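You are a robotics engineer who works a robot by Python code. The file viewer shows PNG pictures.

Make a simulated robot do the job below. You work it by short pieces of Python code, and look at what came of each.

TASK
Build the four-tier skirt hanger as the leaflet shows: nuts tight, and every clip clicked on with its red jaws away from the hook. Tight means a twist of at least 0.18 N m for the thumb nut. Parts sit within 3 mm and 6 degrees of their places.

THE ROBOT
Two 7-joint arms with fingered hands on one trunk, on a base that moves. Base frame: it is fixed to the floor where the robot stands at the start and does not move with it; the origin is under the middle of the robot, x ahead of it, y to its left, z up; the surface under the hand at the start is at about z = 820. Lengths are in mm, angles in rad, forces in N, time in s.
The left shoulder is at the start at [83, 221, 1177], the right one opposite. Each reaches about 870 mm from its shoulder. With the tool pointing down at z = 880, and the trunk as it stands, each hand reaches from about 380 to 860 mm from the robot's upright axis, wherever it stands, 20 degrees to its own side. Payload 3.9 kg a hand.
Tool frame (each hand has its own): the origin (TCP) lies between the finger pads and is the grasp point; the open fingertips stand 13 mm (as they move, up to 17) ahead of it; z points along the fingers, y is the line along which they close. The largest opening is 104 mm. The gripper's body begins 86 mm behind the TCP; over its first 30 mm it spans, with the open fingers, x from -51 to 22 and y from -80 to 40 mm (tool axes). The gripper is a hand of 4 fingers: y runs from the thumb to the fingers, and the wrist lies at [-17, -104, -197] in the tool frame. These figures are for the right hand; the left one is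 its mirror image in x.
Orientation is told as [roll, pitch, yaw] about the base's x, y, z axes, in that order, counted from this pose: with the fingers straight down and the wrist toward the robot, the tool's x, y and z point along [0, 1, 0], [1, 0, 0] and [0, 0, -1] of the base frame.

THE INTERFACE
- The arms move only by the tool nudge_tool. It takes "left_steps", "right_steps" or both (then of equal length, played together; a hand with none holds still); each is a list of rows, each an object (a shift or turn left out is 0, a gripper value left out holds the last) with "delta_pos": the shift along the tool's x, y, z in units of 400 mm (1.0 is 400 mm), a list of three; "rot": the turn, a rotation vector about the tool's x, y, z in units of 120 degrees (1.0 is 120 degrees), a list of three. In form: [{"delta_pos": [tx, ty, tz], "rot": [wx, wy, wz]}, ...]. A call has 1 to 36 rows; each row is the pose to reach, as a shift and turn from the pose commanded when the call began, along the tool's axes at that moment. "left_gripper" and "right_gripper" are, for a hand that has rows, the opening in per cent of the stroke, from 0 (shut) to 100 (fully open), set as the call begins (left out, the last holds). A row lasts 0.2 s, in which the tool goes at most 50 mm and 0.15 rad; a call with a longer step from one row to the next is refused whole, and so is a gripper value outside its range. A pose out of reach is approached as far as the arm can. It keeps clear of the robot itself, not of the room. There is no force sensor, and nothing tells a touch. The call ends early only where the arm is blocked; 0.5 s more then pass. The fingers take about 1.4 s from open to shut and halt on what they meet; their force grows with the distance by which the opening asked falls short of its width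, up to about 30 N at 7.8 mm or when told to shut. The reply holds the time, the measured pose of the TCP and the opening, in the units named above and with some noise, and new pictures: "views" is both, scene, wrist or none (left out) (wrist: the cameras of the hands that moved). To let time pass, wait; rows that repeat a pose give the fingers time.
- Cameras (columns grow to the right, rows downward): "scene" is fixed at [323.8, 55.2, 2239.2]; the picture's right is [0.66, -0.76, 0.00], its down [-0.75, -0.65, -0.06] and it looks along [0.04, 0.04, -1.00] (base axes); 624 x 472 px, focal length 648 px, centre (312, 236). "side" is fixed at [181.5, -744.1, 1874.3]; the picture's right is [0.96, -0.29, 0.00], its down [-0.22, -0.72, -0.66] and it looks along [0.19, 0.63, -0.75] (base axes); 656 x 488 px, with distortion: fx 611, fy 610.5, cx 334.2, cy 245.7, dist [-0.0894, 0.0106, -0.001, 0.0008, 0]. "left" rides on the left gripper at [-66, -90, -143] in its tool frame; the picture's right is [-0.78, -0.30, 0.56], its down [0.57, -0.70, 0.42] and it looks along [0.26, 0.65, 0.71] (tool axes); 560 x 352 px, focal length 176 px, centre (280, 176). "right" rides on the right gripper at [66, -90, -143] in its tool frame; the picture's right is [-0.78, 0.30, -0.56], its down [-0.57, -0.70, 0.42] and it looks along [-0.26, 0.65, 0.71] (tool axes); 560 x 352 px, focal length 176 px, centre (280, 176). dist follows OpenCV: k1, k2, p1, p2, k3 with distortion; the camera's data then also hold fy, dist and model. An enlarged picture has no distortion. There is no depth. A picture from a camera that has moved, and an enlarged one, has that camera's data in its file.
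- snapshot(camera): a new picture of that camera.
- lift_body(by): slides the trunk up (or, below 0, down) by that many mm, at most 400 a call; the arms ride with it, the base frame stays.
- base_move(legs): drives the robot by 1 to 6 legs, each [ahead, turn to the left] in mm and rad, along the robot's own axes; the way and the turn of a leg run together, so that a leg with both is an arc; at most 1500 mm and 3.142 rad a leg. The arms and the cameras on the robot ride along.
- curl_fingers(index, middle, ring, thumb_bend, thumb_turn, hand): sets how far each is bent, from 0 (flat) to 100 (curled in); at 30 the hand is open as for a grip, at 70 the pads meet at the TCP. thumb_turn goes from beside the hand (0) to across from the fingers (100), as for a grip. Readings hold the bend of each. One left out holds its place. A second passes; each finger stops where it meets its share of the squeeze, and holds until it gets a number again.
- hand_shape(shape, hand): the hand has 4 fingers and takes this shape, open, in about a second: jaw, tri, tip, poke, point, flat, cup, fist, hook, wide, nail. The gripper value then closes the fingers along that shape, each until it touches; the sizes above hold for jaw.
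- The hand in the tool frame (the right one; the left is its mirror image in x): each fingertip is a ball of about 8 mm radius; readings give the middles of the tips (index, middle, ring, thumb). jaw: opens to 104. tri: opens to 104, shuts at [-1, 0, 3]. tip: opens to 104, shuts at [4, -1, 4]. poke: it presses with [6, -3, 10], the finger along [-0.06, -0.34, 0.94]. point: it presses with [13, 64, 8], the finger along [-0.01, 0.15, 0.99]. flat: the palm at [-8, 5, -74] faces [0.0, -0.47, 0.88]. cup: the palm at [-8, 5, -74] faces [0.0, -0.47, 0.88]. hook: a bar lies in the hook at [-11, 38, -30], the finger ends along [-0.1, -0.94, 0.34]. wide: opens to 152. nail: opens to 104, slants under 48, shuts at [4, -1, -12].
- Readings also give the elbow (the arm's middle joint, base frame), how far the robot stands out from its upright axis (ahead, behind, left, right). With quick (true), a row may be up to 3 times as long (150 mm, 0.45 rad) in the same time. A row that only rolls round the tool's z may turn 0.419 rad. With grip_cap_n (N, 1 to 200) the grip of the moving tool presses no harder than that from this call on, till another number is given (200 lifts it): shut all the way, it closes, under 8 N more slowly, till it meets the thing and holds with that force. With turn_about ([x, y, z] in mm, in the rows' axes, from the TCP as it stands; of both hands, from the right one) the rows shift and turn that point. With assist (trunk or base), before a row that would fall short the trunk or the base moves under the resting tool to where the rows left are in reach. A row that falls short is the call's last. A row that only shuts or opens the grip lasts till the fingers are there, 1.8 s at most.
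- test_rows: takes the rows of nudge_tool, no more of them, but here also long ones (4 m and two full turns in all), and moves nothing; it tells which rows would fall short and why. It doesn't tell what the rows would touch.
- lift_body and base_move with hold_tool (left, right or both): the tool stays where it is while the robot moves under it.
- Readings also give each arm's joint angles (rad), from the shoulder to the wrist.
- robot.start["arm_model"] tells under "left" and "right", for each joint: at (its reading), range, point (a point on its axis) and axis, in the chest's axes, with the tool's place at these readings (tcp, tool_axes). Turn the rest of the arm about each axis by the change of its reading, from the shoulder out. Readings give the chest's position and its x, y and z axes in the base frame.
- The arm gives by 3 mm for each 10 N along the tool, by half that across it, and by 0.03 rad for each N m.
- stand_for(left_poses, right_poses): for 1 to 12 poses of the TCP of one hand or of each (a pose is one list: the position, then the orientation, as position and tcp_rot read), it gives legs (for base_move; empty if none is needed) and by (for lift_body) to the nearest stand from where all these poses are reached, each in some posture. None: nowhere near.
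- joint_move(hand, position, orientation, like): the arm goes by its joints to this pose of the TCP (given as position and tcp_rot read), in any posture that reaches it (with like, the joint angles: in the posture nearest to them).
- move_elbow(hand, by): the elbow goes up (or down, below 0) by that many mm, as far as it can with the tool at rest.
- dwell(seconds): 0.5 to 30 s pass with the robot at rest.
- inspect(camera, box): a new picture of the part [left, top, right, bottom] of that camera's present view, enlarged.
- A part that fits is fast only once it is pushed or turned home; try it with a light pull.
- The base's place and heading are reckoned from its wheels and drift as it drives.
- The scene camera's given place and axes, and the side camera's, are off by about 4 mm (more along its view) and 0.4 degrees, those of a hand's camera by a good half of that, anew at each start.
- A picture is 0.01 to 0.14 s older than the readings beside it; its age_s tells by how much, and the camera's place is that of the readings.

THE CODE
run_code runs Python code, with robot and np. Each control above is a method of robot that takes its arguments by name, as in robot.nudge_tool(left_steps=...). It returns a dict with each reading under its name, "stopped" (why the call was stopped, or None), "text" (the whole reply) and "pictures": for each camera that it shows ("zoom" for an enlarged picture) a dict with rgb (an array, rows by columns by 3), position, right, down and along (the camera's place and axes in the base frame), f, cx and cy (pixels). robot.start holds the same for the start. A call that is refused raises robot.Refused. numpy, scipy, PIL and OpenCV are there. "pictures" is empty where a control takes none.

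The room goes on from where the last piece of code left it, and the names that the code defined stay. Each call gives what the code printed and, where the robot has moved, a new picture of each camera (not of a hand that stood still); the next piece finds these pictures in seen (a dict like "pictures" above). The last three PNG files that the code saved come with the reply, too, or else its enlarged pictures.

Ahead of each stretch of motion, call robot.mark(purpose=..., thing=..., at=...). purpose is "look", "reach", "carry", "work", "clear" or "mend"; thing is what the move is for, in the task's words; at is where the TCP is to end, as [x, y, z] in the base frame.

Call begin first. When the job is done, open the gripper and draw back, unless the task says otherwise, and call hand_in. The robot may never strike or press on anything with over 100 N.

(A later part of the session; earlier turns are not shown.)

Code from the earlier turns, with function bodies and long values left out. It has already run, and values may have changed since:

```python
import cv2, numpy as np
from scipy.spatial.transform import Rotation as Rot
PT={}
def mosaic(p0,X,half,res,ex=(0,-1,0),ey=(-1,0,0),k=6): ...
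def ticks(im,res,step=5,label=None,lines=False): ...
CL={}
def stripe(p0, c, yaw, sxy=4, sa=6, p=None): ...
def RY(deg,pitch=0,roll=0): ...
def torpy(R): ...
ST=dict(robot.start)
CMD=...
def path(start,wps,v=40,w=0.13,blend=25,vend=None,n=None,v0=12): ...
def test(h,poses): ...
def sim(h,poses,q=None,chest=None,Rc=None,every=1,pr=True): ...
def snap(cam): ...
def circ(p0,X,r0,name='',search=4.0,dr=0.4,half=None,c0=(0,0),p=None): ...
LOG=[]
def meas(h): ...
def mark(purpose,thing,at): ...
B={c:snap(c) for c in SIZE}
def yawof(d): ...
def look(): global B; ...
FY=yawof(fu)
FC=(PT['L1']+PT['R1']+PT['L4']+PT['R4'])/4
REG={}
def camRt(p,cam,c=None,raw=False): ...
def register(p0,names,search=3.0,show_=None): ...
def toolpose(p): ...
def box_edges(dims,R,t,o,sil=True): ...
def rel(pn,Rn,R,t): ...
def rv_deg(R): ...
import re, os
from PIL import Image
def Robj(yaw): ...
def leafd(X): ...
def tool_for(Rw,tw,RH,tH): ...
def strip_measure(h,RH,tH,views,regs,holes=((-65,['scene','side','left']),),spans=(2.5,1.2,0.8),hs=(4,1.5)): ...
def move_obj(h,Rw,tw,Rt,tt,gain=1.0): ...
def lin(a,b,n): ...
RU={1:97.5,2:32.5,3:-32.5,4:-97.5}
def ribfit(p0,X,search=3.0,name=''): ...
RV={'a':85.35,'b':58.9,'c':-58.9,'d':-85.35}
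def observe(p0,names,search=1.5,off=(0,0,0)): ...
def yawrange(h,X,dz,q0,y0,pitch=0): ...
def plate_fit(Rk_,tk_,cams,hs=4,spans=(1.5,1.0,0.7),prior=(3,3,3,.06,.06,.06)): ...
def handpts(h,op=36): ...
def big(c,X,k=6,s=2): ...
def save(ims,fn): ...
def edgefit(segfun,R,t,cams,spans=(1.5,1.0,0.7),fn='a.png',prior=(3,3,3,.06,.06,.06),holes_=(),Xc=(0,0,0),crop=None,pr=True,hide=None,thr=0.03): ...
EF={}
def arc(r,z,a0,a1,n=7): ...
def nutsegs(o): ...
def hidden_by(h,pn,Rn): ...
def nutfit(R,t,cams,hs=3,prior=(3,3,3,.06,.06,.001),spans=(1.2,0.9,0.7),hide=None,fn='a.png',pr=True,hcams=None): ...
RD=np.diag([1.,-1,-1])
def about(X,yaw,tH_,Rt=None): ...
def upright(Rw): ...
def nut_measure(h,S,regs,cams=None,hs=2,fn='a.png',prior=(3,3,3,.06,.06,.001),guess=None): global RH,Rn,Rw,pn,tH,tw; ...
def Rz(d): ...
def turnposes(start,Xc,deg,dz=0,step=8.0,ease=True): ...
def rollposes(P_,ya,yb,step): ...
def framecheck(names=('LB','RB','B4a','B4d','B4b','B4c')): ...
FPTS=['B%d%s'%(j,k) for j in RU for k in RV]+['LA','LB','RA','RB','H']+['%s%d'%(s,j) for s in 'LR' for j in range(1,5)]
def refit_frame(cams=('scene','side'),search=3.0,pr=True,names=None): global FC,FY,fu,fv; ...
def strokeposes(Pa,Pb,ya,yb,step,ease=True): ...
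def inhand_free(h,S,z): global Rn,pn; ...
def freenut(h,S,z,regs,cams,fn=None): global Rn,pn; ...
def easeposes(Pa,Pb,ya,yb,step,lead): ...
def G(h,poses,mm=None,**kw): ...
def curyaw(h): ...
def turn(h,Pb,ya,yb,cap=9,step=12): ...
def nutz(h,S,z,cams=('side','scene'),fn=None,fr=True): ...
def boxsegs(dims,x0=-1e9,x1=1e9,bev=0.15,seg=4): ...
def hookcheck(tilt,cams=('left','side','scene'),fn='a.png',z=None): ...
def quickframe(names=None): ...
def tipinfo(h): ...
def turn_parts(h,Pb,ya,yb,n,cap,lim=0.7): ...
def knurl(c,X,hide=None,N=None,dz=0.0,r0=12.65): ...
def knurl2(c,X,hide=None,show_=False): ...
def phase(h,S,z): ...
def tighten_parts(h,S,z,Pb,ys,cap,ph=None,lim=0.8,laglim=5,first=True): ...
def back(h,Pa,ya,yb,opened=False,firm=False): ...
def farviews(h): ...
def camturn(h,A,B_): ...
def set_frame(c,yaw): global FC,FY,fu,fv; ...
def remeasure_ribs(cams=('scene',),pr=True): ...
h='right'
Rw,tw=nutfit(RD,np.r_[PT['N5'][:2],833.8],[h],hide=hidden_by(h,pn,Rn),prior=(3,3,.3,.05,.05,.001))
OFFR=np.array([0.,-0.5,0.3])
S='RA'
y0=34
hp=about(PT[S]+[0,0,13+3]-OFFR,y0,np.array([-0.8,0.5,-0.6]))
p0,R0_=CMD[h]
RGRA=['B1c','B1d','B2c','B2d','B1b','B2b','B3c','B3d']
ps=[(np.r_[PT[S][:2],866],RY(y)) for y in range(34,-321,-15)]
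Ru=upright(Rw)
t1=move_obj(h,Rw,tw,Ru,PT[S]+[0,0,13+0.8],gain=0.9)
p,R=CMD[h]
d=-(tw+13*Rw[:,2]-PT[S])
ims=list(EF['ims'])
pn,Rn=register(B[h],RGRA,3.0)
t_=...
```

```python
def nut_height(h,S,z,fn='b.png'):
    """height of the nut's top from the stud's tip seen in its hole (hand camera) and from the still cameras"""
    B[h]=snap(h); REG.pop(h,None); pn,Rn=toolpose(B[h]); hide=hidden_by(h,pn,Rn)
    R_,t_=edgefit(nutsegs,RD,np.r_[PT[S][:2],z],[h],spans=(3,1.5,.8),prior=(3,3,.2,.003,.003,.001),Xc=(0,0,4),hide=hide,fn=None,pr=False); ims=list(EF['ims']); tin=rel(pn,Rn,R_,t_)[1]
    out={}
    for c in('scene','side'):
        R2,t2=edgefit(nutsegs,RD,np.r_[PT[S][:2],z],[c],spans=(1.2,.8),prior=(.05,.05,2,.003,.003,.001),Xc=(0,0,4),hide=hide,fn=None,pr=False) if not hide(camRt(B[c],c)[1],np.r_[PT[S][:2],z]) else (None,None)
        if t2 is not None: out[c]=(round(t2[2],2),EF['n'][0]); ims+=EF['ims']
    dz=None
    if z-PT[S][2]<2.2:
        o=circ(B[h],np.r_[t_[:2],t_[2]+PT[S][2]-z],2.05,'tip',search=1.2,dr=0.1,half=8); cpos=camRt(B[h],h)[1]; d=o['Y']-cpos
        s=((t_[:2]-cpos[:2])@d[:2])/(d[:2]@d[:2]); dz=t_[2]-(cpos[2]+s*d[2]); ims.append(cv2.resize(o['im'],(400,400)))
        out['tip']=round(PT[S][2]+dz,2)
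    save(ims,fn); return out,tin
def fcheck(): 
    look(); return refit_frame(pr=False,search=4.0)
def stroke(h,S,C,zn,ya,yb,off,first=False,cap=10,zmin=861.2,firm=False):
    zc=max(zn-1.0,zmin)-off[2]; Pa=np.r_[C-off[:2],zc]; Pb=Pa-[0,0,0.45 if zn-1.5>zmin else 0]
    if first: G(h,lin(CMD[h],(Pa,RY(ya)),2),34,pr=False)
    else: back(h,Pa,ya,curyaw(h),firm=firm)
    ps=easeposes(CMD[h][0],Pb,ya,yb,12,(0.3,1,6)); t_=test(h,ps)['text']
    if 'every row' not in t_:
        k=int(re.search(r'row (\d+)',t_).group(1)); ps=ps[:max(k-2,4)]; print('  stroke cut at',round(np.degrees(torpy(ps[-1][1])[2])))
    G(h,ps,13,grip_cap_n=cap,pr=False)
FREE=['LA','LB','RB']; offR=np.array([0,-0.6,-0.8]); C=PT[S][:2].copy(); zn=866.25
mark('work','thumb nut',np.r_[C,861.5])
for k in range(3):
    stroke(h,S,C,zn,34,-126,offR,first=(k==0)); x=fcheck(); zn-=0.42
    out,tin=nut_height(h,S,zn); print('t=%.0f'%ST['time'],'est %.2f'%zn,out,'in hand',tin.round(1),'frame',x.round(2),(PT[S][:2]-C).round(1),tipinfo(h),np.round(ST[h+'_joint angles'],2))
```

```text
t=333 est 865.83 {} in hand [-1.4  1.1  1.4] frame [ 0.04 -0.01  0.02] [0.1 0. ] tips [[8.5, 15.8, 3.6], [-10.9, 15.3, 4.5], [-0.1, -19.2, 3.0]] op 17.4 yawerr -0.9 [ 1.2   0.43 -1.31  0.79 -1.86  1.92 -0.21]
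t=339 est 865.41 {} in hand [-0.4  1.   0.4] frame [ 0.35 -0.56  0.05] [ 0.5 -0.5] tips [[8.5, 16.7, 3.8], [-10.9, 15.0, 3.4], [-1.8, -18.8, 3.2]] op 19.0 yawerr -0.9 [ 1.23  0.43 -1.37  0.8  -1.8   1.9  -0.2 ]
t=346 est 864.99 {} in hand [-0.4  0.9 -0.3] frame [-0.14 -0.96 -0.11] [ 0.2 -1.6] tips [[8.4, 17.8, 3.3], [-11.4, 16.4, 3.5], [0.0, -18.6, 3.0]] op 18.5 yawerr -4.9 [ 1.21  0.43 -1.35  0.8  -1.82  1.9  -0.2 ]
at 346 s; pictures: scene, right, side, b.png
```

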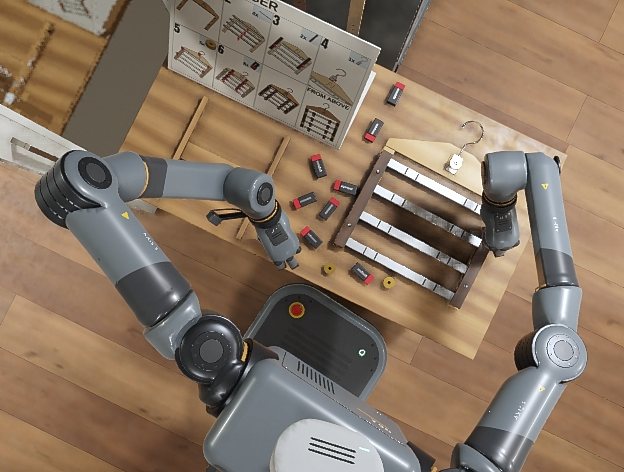

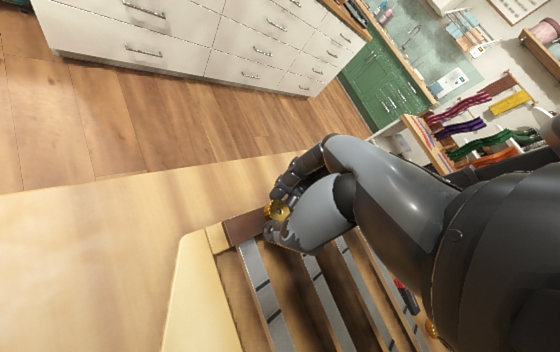

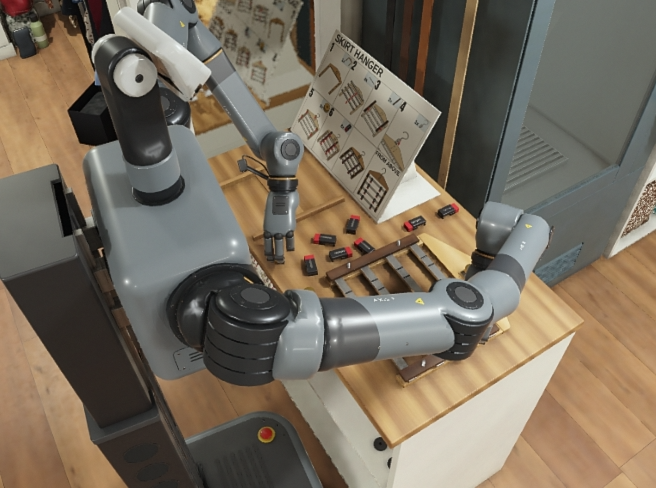

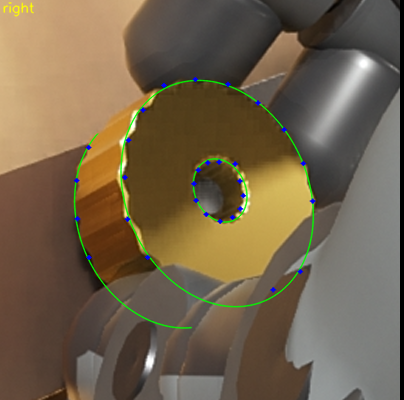

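```python
def stroke(h,S,C,zn,ya,yb,off,first=False,cap=10,zmin=861.2,firm=False,meas_=True):
    zc=max(zn-1.0,zmin)-off[2]; Pa=np.r_[C-off[:2],zc]; Pb=Pa-[0,0,0.45 if zn-1.5>zmin else 0]
    if first: G(h,lin(CMD[h],(Pa,RY(ya)),2),34,pr=False)
    else: back(h,Pa,ya,curyaw(h),firm=firm)
    if meas_:
        x=fcheck(); out,tin=nut_height(h,S,zn,'a.png'); print('   start: est %.2f'%zn,out,'in hand',tin.round(1),'frame',x.round(2))
    ps=easeposes(CMD[h][0],Pb,ya,yb,12,(0.3,1,6)); t_=test(h,ps)['text']
    if 'every row' not in t_:
        k=int(re.search(r'row (\d+)',t_).group(1)); ps=ps[:max(k-2,4)]; print('  stroke cut at',round(np.degrees(torpy(ps[-1][1])[2])))
    G(h,ps,13,grip_cap_n=cap,pr=False)
for k in range(5):
    stroke(h,S,C,zn,34,-126,offR); x=fcheck(); zn-=0.43
    out,tin=nut_height(h,S,zn); print('t=%.0f'%ST['time'],'est %.2f'%zn,out,'in hand',tin.round(1),'frame',x.round(2),(PT[S][:2]-C).round(1),tipinfo(h))
    if np.linalg.norm(PT[S][:2]-C)>2: C=(C+PT[S][:2])/2
```

```text
start: est 864.99 {'scene': (np.float64(865.43), 29)} in hand [-0.7 -1.4 -1.1] frame [-0.07 -0.   -0.  ]
t=352 est 864.56 {} in hand [-1.4  1.2  0.2] frame [-0.27  0.59 -0.09] [-0.4 -1.2] tips [[8.1, 17.1, 3.1], [-11.5, 15.9, 3.2], [-0.2, -17.7, 2.0]] op 19.3 yawerr -0.9
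   start: est 864.56 {'scene': (np.float64(864.73), 28)} in hand [-1.1 -0.4  0.1] frame [-0.07 -0.02 -0.02]
t=359 est 864.13 {'tip': np.float64(863.63)} in hand [-0.9  2.3  1.9] frame [ 0.25 -0.14  0.05] [-0.1 -1.3] tips [[7.6, 17.7, 3.6], [-11.3, 16.8, 3.0], [0.7, -17.6, 2.8]] op 19.4 yawerr -1.9
   start: est 864.13 {'scene': (np.float64(864.63), 27), 'tip': np.float64(863.87)} in hand [-1.9 -0.2 -0.2] frame [-0.07 -0.   -0.02]
t=366 est 863.70 {'tip': np.float64(863.47)} in hand [-1.3  0.9 -1.7] frame [-0.54  0.13 -0.2 ] [-1.2 -1.5] tips [[7.5, 16.8, 4.9], [-11.7, 16.8, 3.0], [0.1, -18.1, 2.3]] op 18.8 yawerr -3.9
   start: est 863.70 {'scene': (np.float64(865.03), 25), 'tip': np.float64(863.44)} in hand [-1.9 -1.9 -1.4] frame [-0.03  0.    0.01]
t=373 est 863.27 {'tip': np.float64(862.76)} in hand [ 0.2  1.8 -0.3] frame [ 1.59 -1.27  0.16] [ 0.7 -2.5] tips [[8.7, 17.9, 3.9], [-10.8, 16.1, 2.8], [-1.0, -16.9, 2.0]] op 20.3 yawerr -7.9
   start: est 863.27 {'scene': (np.float64(863.22), 30), 'tip': np.float64(863.07)} in hand [-2.2  0.5 -0.6] frame [-0.16  0.07 -0.03]
t=379 est 862.84 {'tip': np.float64(862.46)} in hand [-2.   1.4 -0.6] frame [-0.94  0.59 -0.29] [-1.4 -1.1] tips [[8.1, 16.9, 4.1], [-10.8, 16.7, 3.0], [-0.7, -18.3, 3.8]] op 19.5 yawerr 0.1
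at 379 s; pictures: scene, side, a.png, b.png
```

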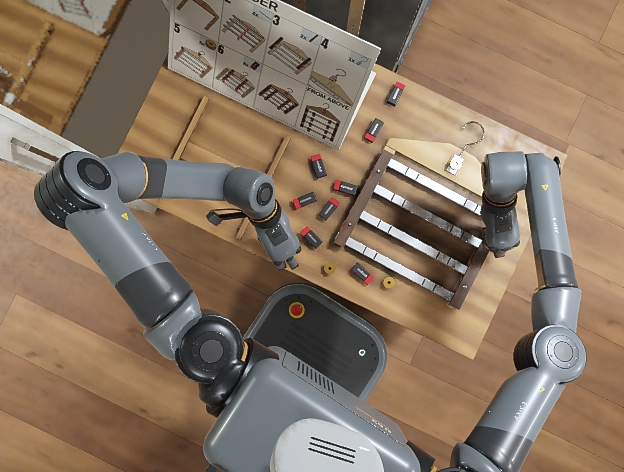

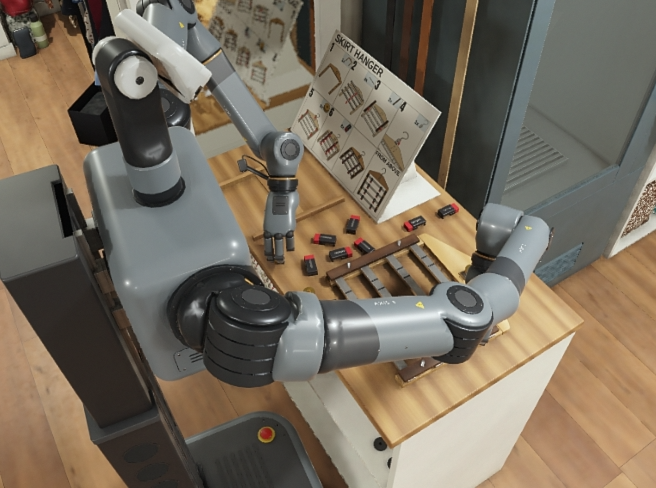

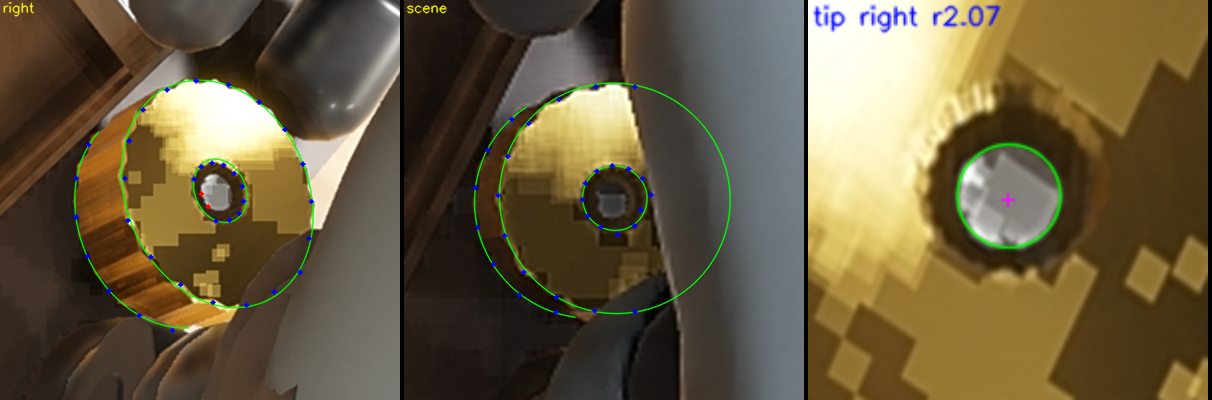

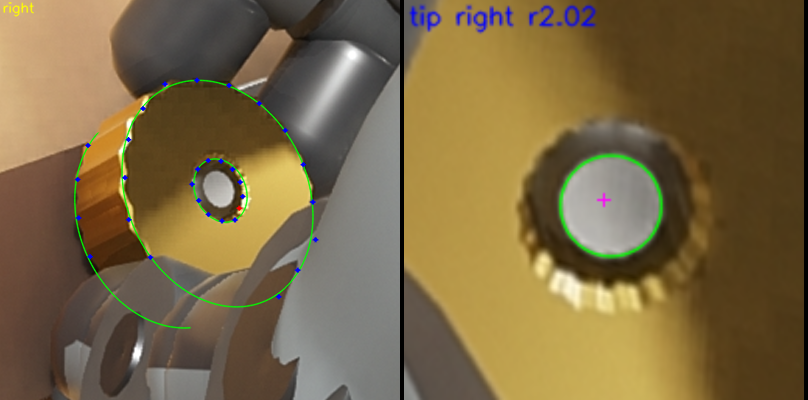

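```python
print(ST['time'],curyaw('right'),CMD['right'][0],ST['right_opening'],FC,FY,h,S)
zn=862.7; C=PT[S][:2].copy(); zc=max(zn-1.0,861.2)-offR[2]
Pa=np.r_[C-offR[:2],zc]; D=np.array([52,-12,0.]); 
ps1=easeposes(Pa,Pa,34,-5,12,(0.3,1,6))
s_=(1-np.cos(np.linspace(0,np.pi,11)[1:]))/2
ps2=[(Pa+D*s,RY(-5-40*(i+1)/10)) for i,s in enumerate(s_)]
ps3=easeposes(Pa+D,Pa+D-[0,0,.3],-45,-95,12,(8,))
t_=test(h,[(Pa,RY(y)) for y in(-86,-46,-6,34)]+ps1+ps2+ps3)['text']; print(t_[:200]); assert 'every row' in t_
back(h,Pa,34,curyaw(h))
mark('mend','frame',Pa+D)
G(h,ps1+ps2+ps3,13,grip_cap_n=10)
look()
Image.fromarray(ticks(mosaic(B['scene'],[600,-50,841],(260,260),0.5),0.5,50)).save('a.png'); print(tipinfo(h))
```

```text
379.4 -126.0 [ 644.71 -182.32  862.62] 19.5 [549.22 -61.47 832.77] 12.634433674318236 right RA
every row is in reach
right fingertips at the last pose, as now bent (base frame): [[702.0, -214.0, 857.0], [683.0, -212.0, 858.0], [666.0, -189.0, 925.0], [697.0, -178.0, 858.0]]
t=387.0 right [ 694.6 -194.   860.4] rpy [  0.23   0.06 -95.  ] | meas-cmd [-0.66  1.44 -1.8 ] mrad [ 0.65 -4.07  0.06] | open 13.6
tips [[8.5, 14.0, 3.3], [-10.3, 14.3, 4.4], [1.0, -18.3, 3.1]] op 13.6 yawerr 0.1
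at 387 s; pictures: scene, right, side, a.png
```

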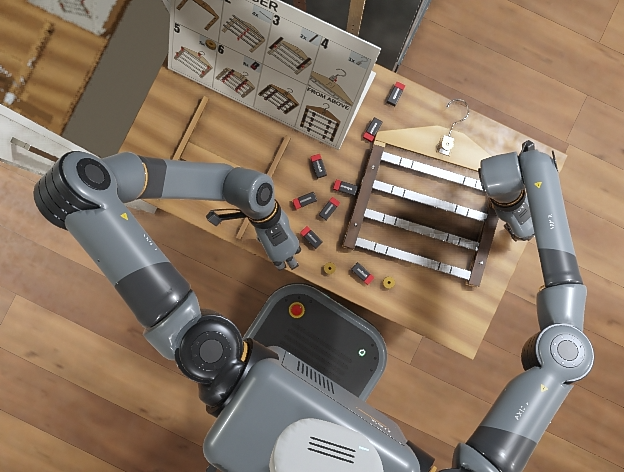

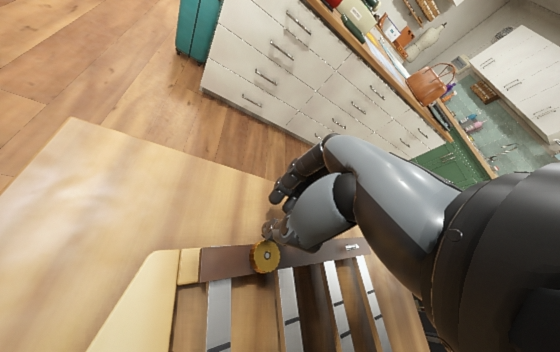

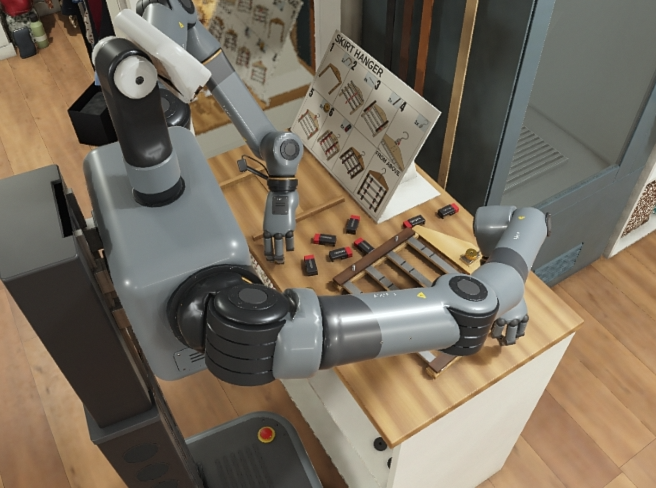

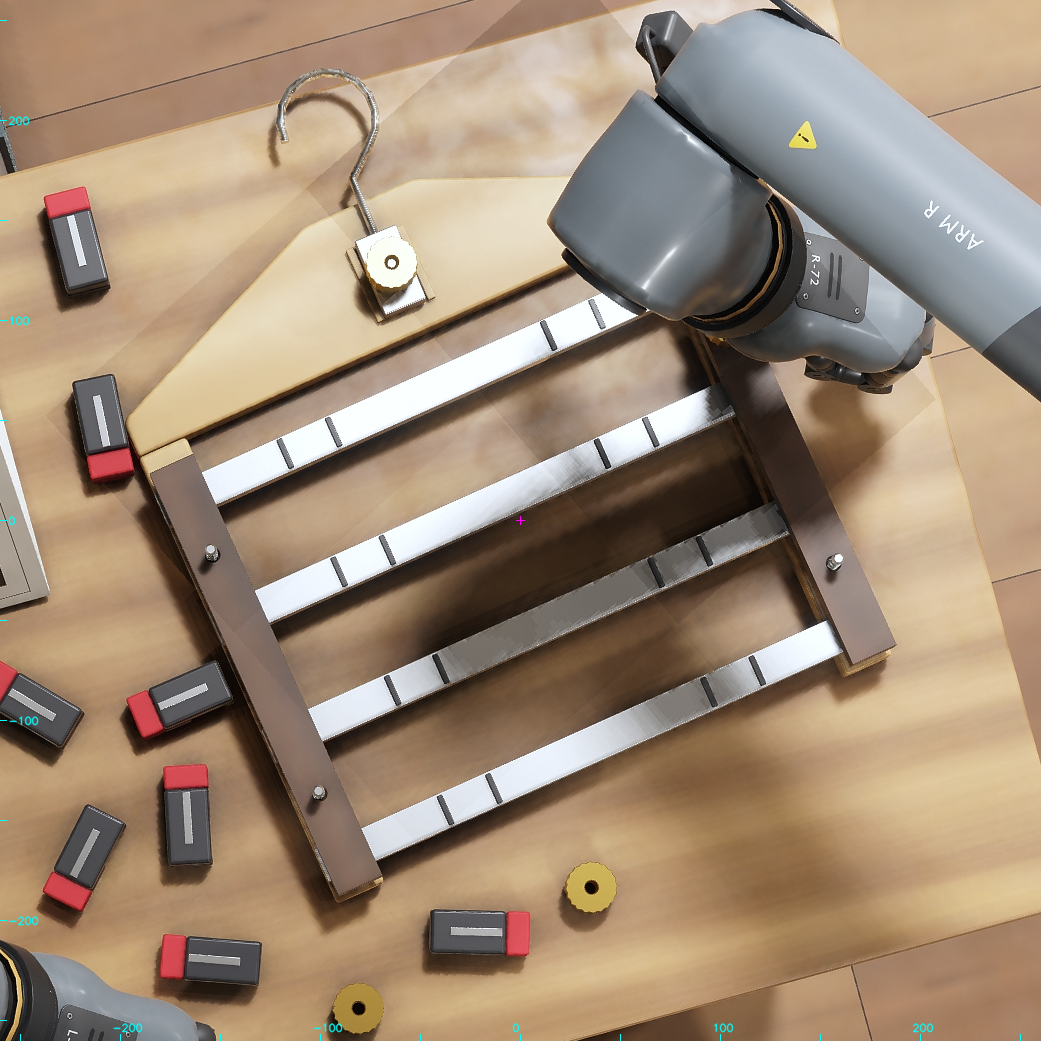

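```python
set_frame(np.array([571.,-42.3]),24.5)
px=lambda a,b: np.array([600-(b-520)*0.5,-50-(a-520)*0.5])
A_=[px(446,809),px(757,671),px(285,453),px(598,314)]; c=np.mean(A_,0); yaw=yawof(A_[0]-A_[1]+A_[2]-A_[3])-90; print(c,yaw)
set_frame(c,yaw); refit_frame(search=4); refit_frame(); print({n:PT[n].round(1) for n in('RA','RB','LA','LB','H')})
for k in(2,4,5):
    c,y,im,p=stripe(B['scene'],PT['C%d'%k],CL[k]['yaw'],5,8); print(k,c.round(1),round(y,1),PT['C%d'%k].round(1),round(CL[k]['yaw'],1)); PT['C%d'%k]=np.array(c); CL[k]['yaw']=y
out,tin=nut_height(h,S,862.5,'a.png'); print(out,tin)
```

```text
[579.12 -50.75] 23.936925719501758
 frame moved [0.32 0.57 0.13] inliers 25/28 now [579.4 -50.2] 24.06
 frame moved [ 0.03 -0.02 -0.02] inliers 25/27 now [579.5 -50.2] 24.05
{'RA': array([ 695.9, -151.7,  862.3]), 'RB': array([ 577. , -204.9,  862.3]), 'LA': array([581.7, 104.3, 862.3]), 'LB': array([462.6,  51.3, 862.3]), 'H': array([725.3,  15. , 852.3])}
2 [650.7 159.8 836.8] 11.6 [651.3 156.4 836.8] 11.6
4 [512.5 118.9 836.8] -66.9 [512.7 118.4 836.8] -66.4
5 [451.6 116.5 836.8] -176.8 [451.7 116.5 836.8] -176.8
{'tip': np.float64(862.49)} [ -3.8  -43.15  -0.6 ]
at 387 s; pictures: a.png
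```

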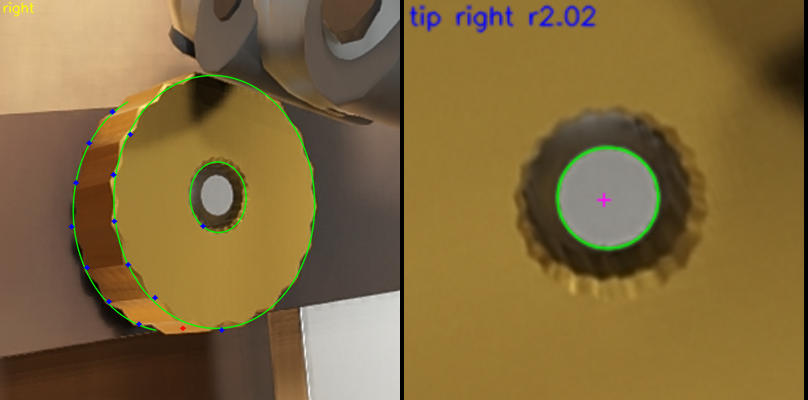

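```python
C=PT[S][:2].copy(); zc=861.5-offR[2]; Pa=np.r_[C-offR[:2],zc]
p0,R0_=CMD[h]
ps=path(CMD[h],[(p0+[0,-3,24],R0_),(Pa+[0,0,24],RY(-20)),(Pa+[0,0,16],RY(10)),(Pa,RY(10))],v=20,w=0.14,blend=6,v0=8,vend=4)
t_=test(h,ps+[(Pa,RY(y)) for y in(-30,-75)]+[(Pa+[8,-42,0],RY(-80))])['text']; print(len(ps),t_[:100]); assert 'every row' in t_
mark('mend','frame',Pa)
G(h,ps[:2],pr=False); G(h,ps[2:],38)
tin=inhand_free(h,S,862.5); print('in hand',tin)
p,R=CMD[h]; d=R@(tin-[-0.6,0.5,tin[2]]); Pa=p+0.7*d
G(h,[(Pa,R)]*3,6,grip_cap_n=200); print(tipinfo(h))
G(h,easeposes(Pa,Pa-[0,0,.2],10,-76,12,(1,6))); print(tipinfo(h)); x=fcheck(); print(x)
out,tin=nut_height(h,S,862.3,'a.png'); print(out,tin)
```

```text
16 every row is in reach
right fingertips at the last pose, as now bent (base frame): [[714.0, -206.0, 
t=391.0 right [ 697.  -150.9  861. ] rpy [-0.11  0.    9.91] | meas-cmd [ 1.08  0.24 -1.3 ] mrad [-1.97 -0.35 -1.53] | open 37.0
in hand [-1.21  0.48  0.11]
t=392.1 right [ 696.6 -151.2  861. ] rpy [-0.11 -0.11  9.85] | meas-cmd [ 0.62  0.37 -1.3 ] mrad [-1.63 -2.31 -2.53] | open 15.4
tips [[8.0, 15.5, 4.4], [-10.9, 13.4, 2.8], [-1.0, -17.7, 3.0]] op 15.4 yawerr -2.5
t=394.5 right [ 695.8 -153.   860.2] rpy [  0.    -0.17 -76.15] | meas-cmd [-0.18 -1.43 -1.9 ] mrad [-2.91 -0.72 -2.55] | open 12.5
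tips [[8.0, 15.5, 4.4], [-10.9, 13.4, 2.8], [-1.0, -17.7, 3.0]] op 12.5 yawerr -2.5
[ 0.5  -0.87  0.  ]
{'side': (np.float64(863.4), 11), 'tip': np.float64(862.1)} [-0.43  0.73  0.04]
at 394 s; pictures: scene, right, side, a.png
```

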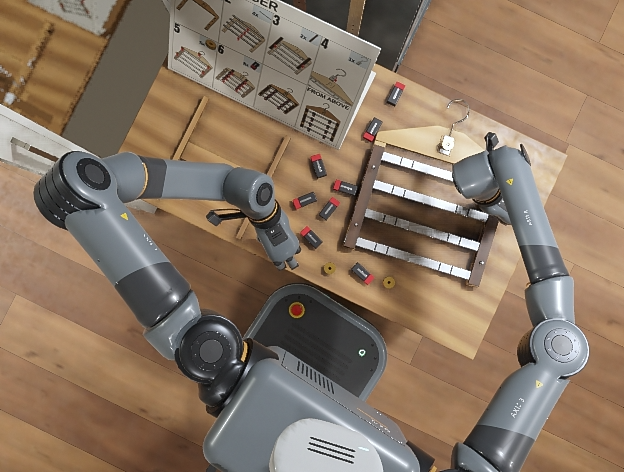

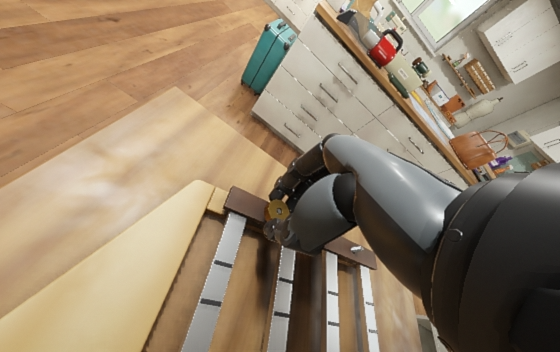

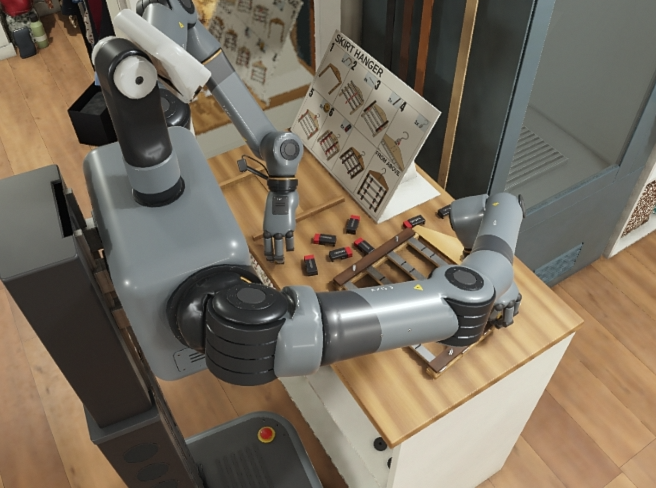

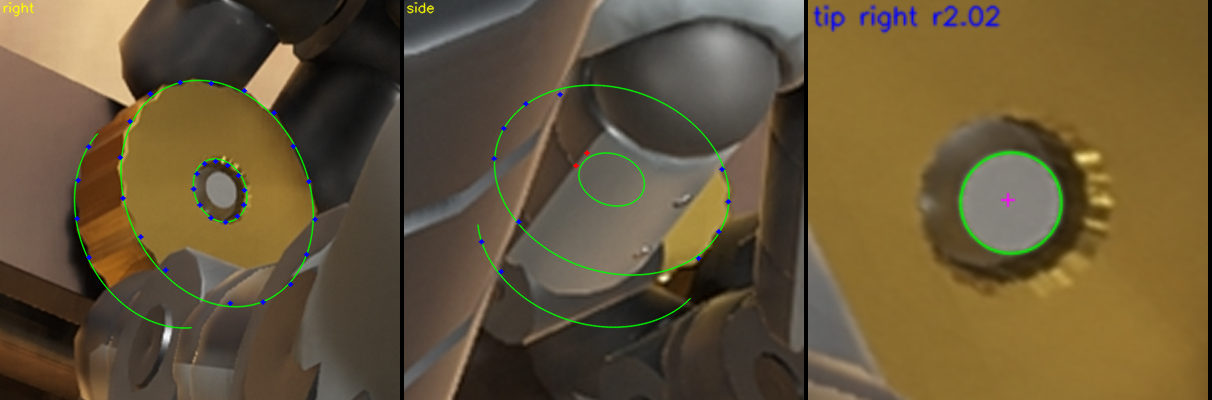

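```python
def find_frame(c_guess,yaw_guess,dxy=12,dyaw=4):
    """coarse match of the white rails' dark ribs in the scene picture, then the fine fit"""
    res=0.6; X=np.r_[c_guess,841.3]; im=mosaic(B['scene'],X,(170,170),res).astype(np.float32).mean(2); n=im.shape[0]//2
    g=cv2.GaussianBlur(np.sqrt(im),(0,0),4)-cv2.GaussianBlur(np.sqrt(im),(0,0),1.2)
    L=np.array([[RU[j]+du,RV[k]] for j in RU for k in RV for du in(-5,0,5)]); best=(-1e9,)
    dx,dy=np.meshgrid(np.arange(-dxy,dxy+.1,1.),np.arange(-dxy,dxy+.1,1.))
    for a in np.arange(-dyaw,dyaw+.01,.4):
        W=L@Rz(yaw_guess+a)[:2,:2].T; r=np.round(n-(W[:,0][:,None]+dx.ravel())/res).astype(int); c=np.round(n-(W[:,1][:,None]+dy.ravel())/res).astype(int)
        s=np.clip(g[r,c],-1,2).sum(0); i=s.argmax()
        if s[i]>best[0]: best=(s[i],dx.ravel()[i],dy.ravel()[i],a)
    set_frame(np.array(c_guess)+best[1:3],yaw_guess+best[3]); refit_frame(cams=('scene',),search=3,pr=False); refit_frame()
D=np.array([8,-42.,0])
for i in range(3):
    p,R=CMD[h]; s_=(1-np.cos(np.linspace(0,np.pi,5)[1:]))/2
    G(h,[(p+D/3*s,R) for s in s_],pr=False); look(); find_frame(FC[:2]+[5.7,-11.5],FY-1.5)
    tin=inhand_free(h,S,862.2); print('in hand',tin.round(1),tipinfo(h),PT[S][:2]-meas(h)[0][:2])
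    if abs(tin[0]+0.5)>3.5 or ST[h+'_opening']<9: break
```

```text
frame moved [ 0.07 -0.19  0.06] inliers 17/24 now [583.9 -61.6] 23.17
in hand [-0.2  0.9  0.5] tips [[8.0, 15.5, 4.4], [-10.9, 13.4, 2.8], [0.0, -17.8, 3.2]] op 12.5 yawerr -0.5 [0.57 1.36]
 frame moved [ 0.   -0.24  0.08] inliers 15/24 now [588.5 -73.8] 22.37
in hand [0.1 0.5 0.2] tips [[8.0, 15.5, 4.4], [-10.9, 13.4, 2.8], [0.0, -17.8, 3.2]] op 12.5 yawerr 1.5 [ 0.86 -0.14]
 frame moved [-0.02 -0.46  0.05] inliers 10/24 now [591.6 -85.1] 21.49
in hand [0.  0.3 0.3] tips [[8.0, 15.5, 4.4], [-10.9, 13.4, 2.8], [0.0, -17.8, 3.2]] op 12.5 yawerr -0.5 [-0.31 -0.27]
at 398 s; pictures: scene, right, side, 5136_zoom.png, 5138_zoom.png, 5139_zoom.png
```

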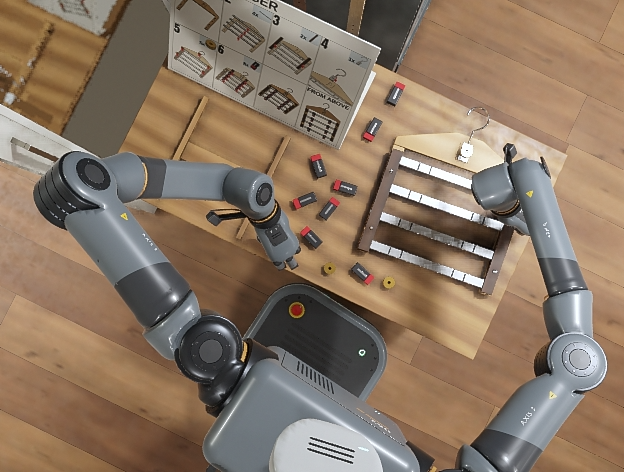

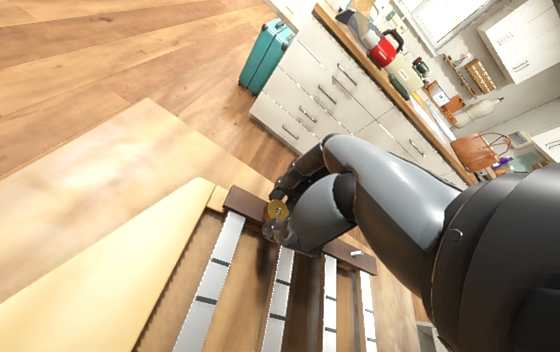

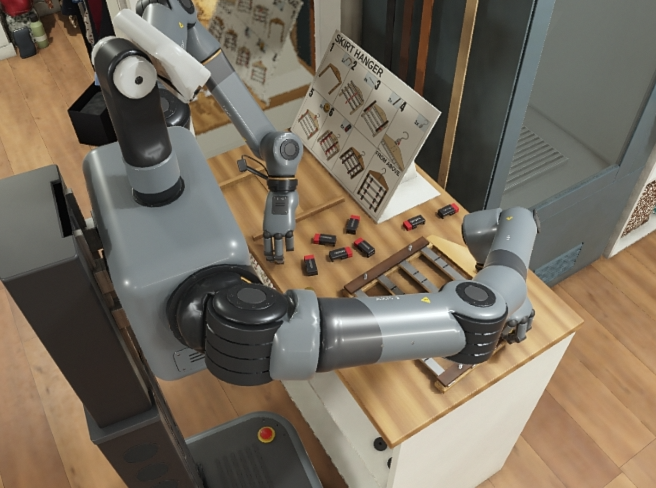

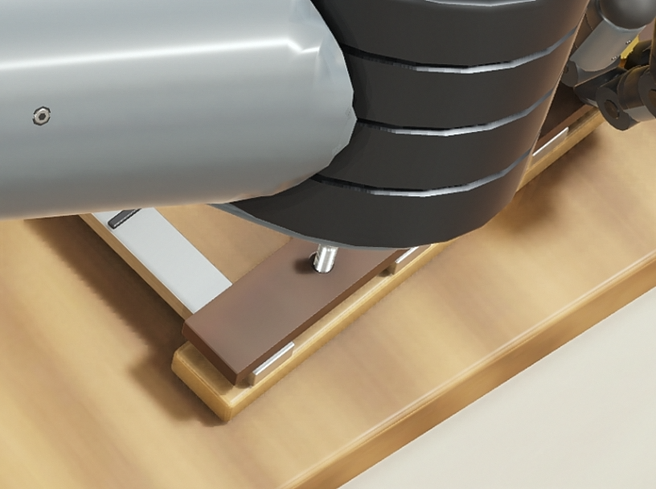

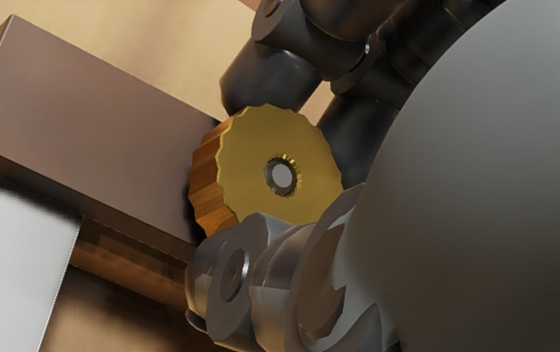

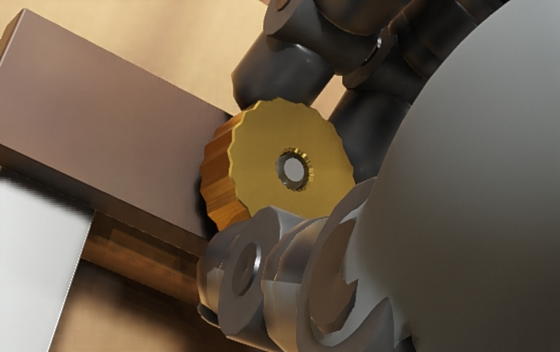

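```python
def regrip(h,S,z,ya,off,ztcp,ask=6,firm=True):
    s=1 if h=='left' else -1
    back(h,np.r_[PT[S][:2]-off[:2]-(RY(ya)@[s*.6,.5,0])[:2],ztcp-off[2]],ya,curyaw(h),firm=firm)
    x=fcheck(); tin=inhand_free(h,S,z); p,R=CMD[h]; d=R@(tin-[s*0.6,0.5,tin[2]]); print(' regrip: frame',x.round(2),'in hand',tin.round(1))
    G(h,[(p+0.7*d*k,R) for k in(.6,1,1,1)],ask,grip_cap_n=200,pr=False)
def parts(h,S,z,step,n,ymin,laglim,yawlim=99,state=None):
    """turn in parts; returns the log [(yaw, nut turn, lag, wrist error)]"""
    ph=phase(h,S,z); log=[]
    for i in range(n):
        y=curyaw(h); y=y-360 if y>ymin+360 else y; y2=y-step
        if y2<ymin: print('  end of stroke'); break
        G(h,easeposes(CMD[h][0],CMD[h][0],y,y2,min(10,step*.6),(min(5,step/3),)),pr=False)
        x=quickframe(); p2=phase(h,S,z); lag=((p2[0]-ph[0]-x[2])+step+3)%18-3; ph=p2
        pm,Rm=meas(h); Rc_=toolpose(B[h])[1]; ye=np.mean([Rot.from_matrix(R_@CMD[h][1].T).as_rotvec()[2]*1000 for R_ in(Rm,Rc_)])
        log.append((y2,step-lag,lag,ye,x[2])); print('  yaw %.0f frame'%y2,x.round(2),'knurl',p2,'lag %.1f'%lag,tipinfo(h))
        if lag>laglim or ye>yawlim or x[2]<-1.5 or ST[h+'_opening']<9.5: break
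    return log
regrip(h,S,862.1,30,offR,861.0)
remeasure_ribs(); out,tin=nut_height(h,S,862.1,'a.png'); print(out,tin,tipinfo(h))
lg_=parts(h,S,862.0,27,5,-100,2.0)
out,tin=nut_height(h,S,861.9,'b.png'); print(out,tin)
```

```text
regrip: frame [-3.05 -1.75 -0.15] in hand [ 6.1 -6.5 -0.4]

{'scene': (np.float64(861.92), 10), 'side': (np.float64(861.25), 11), 'tip': np.float64(864.07)} [-6.26  2.05 -0.5 ] tips [[8.5, 12.4, 3.3], [-10.9, 10.7, 4.2], [-0.1, -12.1, 3.3]] op 5.6 yawerr 1.4
  yaw 3 frame [-5.41  1.3   0.73] knurl (5.3, 0.038) lag 14.3 tips [[7.7, 11.6, 4.0], [-10.9, 10.7, 4.2], [-0.1, -12.1, 3.3]] op 4.9 yawerr -5.4
{'side': (np.float64(860.63), 3), 'tip': np.float64(861.84)} [-1.53  1.01  1.02]
at 403 s; pictures: scene, right, side, a.png, b.png
```

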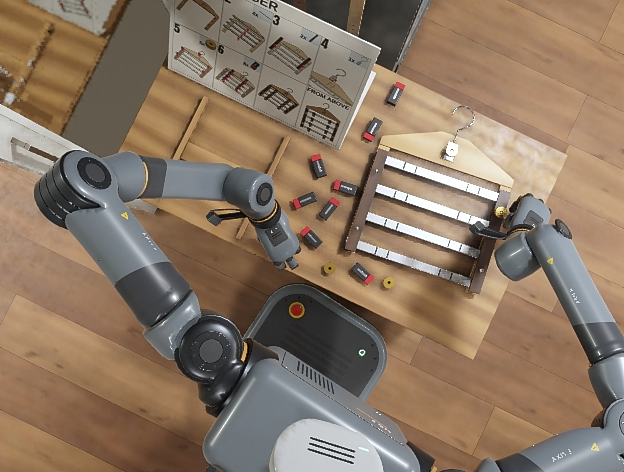

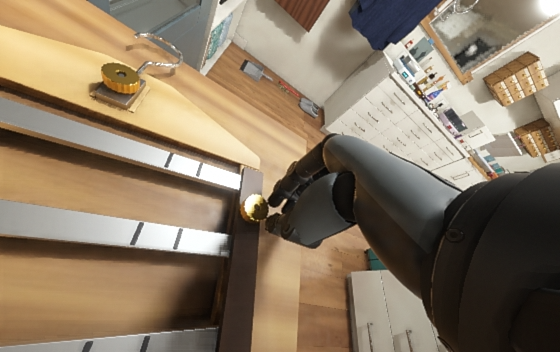

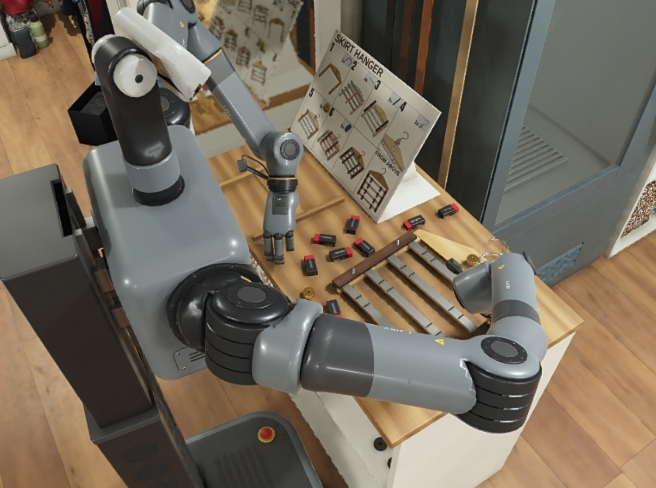

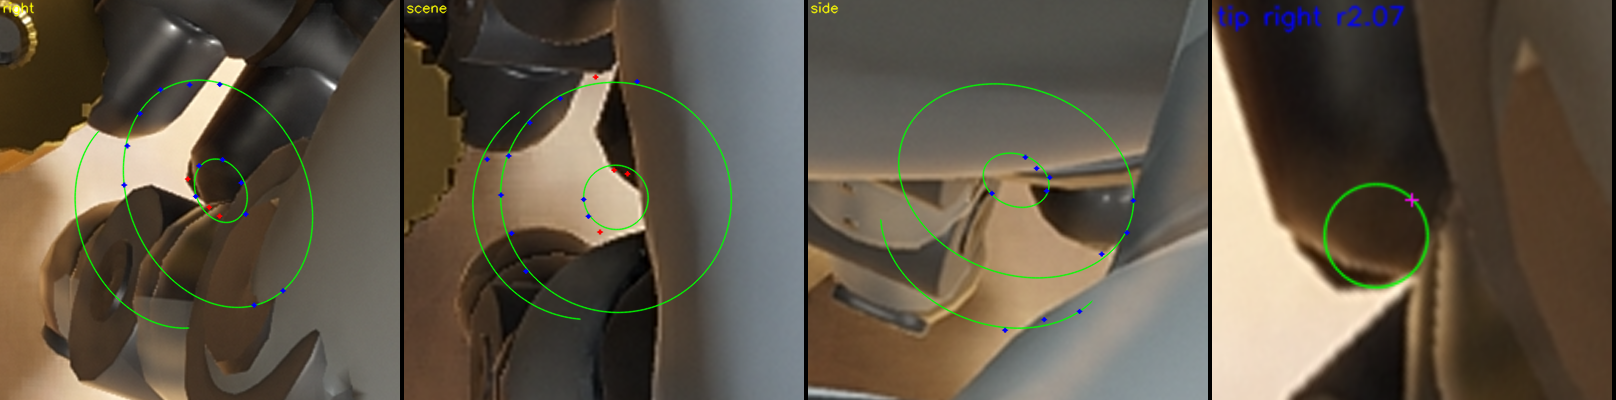

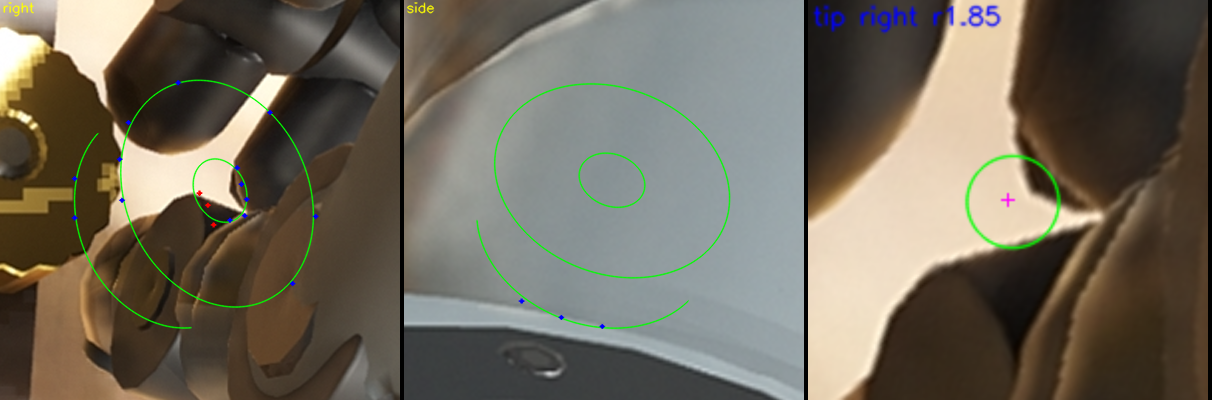

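```python
look(); find_frame(np.array([572.,-68]),21,dxy=25,dyaw=7)
print({n:PT[n].round(1) for n in('RA','RB','LA','LB','H')},ST['right_joint angles'],meas(h)[0])
for t in LOG[-3:]: print(re.findall(r'time: [\d.]+|right_position: \[.*?\]|right_joint angles: \[.*?\]|right_opening: [\d.]+',t),t[-150:].replace('\n',' '))
Image.fromarray(ticks(mosaic(B['scene'],[600,-50,841],(260,260),0.5),0.5,50)).save('a.png')
out,tin=nut_height(h,S,862.1,'b.png'); print(out,tin)
```

```text
frame moved [ 0.01 -0.02 -0.01] inliers 25/34 now [573.1 -61.2] 22.15
{'RA': array([ 686.1, -166.5,  862.3]), 'RB': array([ 565.5, -215.7,  862.3]), 'LA': array([580.4,  93.1, 862.3]), 'LB': array([459.6,  44.1, 862.3]), 'H': array([720.9,  -0.9, 852.3])} [1.29, 0.976, -1.621, 1.585, -2.325, 0.85, -1.756] [ 696.7 -188.5  861. ]
['time: 400.4', 'right_position: [704.6, -192.1, 860.3]', 'right_opening: 35.1', 'right_joint angles: [1.333, 1.033, -1.761, 1.473, -1.915, 0.415, -2.503]'] 244.0, 564.0, 480.0] chest position: [79.4, -124.9, 1250.5] chest axes: [[0.9901, 0.1405, -0.0004], [-0.1405, 0.9901, 0.0005], [0.0005, -0.0005, 1.0]]
['time: 401.7', 'right_position: [696.5, -190.1, 860.8]', 'right_opening: 5.6', 'right_joint angles: [1.333, 1.042, -1.754, 1.504, -1.962, 0.429, -2.452]'] .0, 244.0, 565.0, 481.0] chest position: [79.1, -124.5, 1250.6] chest axes: [[0.99, 0.1408, -0.0002], [-0.1408, 0.99, 0.0001], [0.0002, -0.0001, 1.0]]
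['time: 402.8', 'right_position: [696.7, -188.5, 861.0]', 'right_opening: 4.9', 'right_joint angles: [1.29, 0.976, -1.621, 1.585, -2.325, 0.85, -1.756]'] 244.0, 565.0, 468.0] chest position: [80.0, -123.0, 1251.0] chest axes: [[0.9901, 0.1406, -0.0003], [-0.1406, 0.9901, -0.0003], [0.0003, 0.0004, 1.0]]
{'scene': (np.float64(863.06), 36), 'tip': np.float64(860.73)} [22.42 -8.52  0.84]
at 403 s; pictures: a.png, b.png
```

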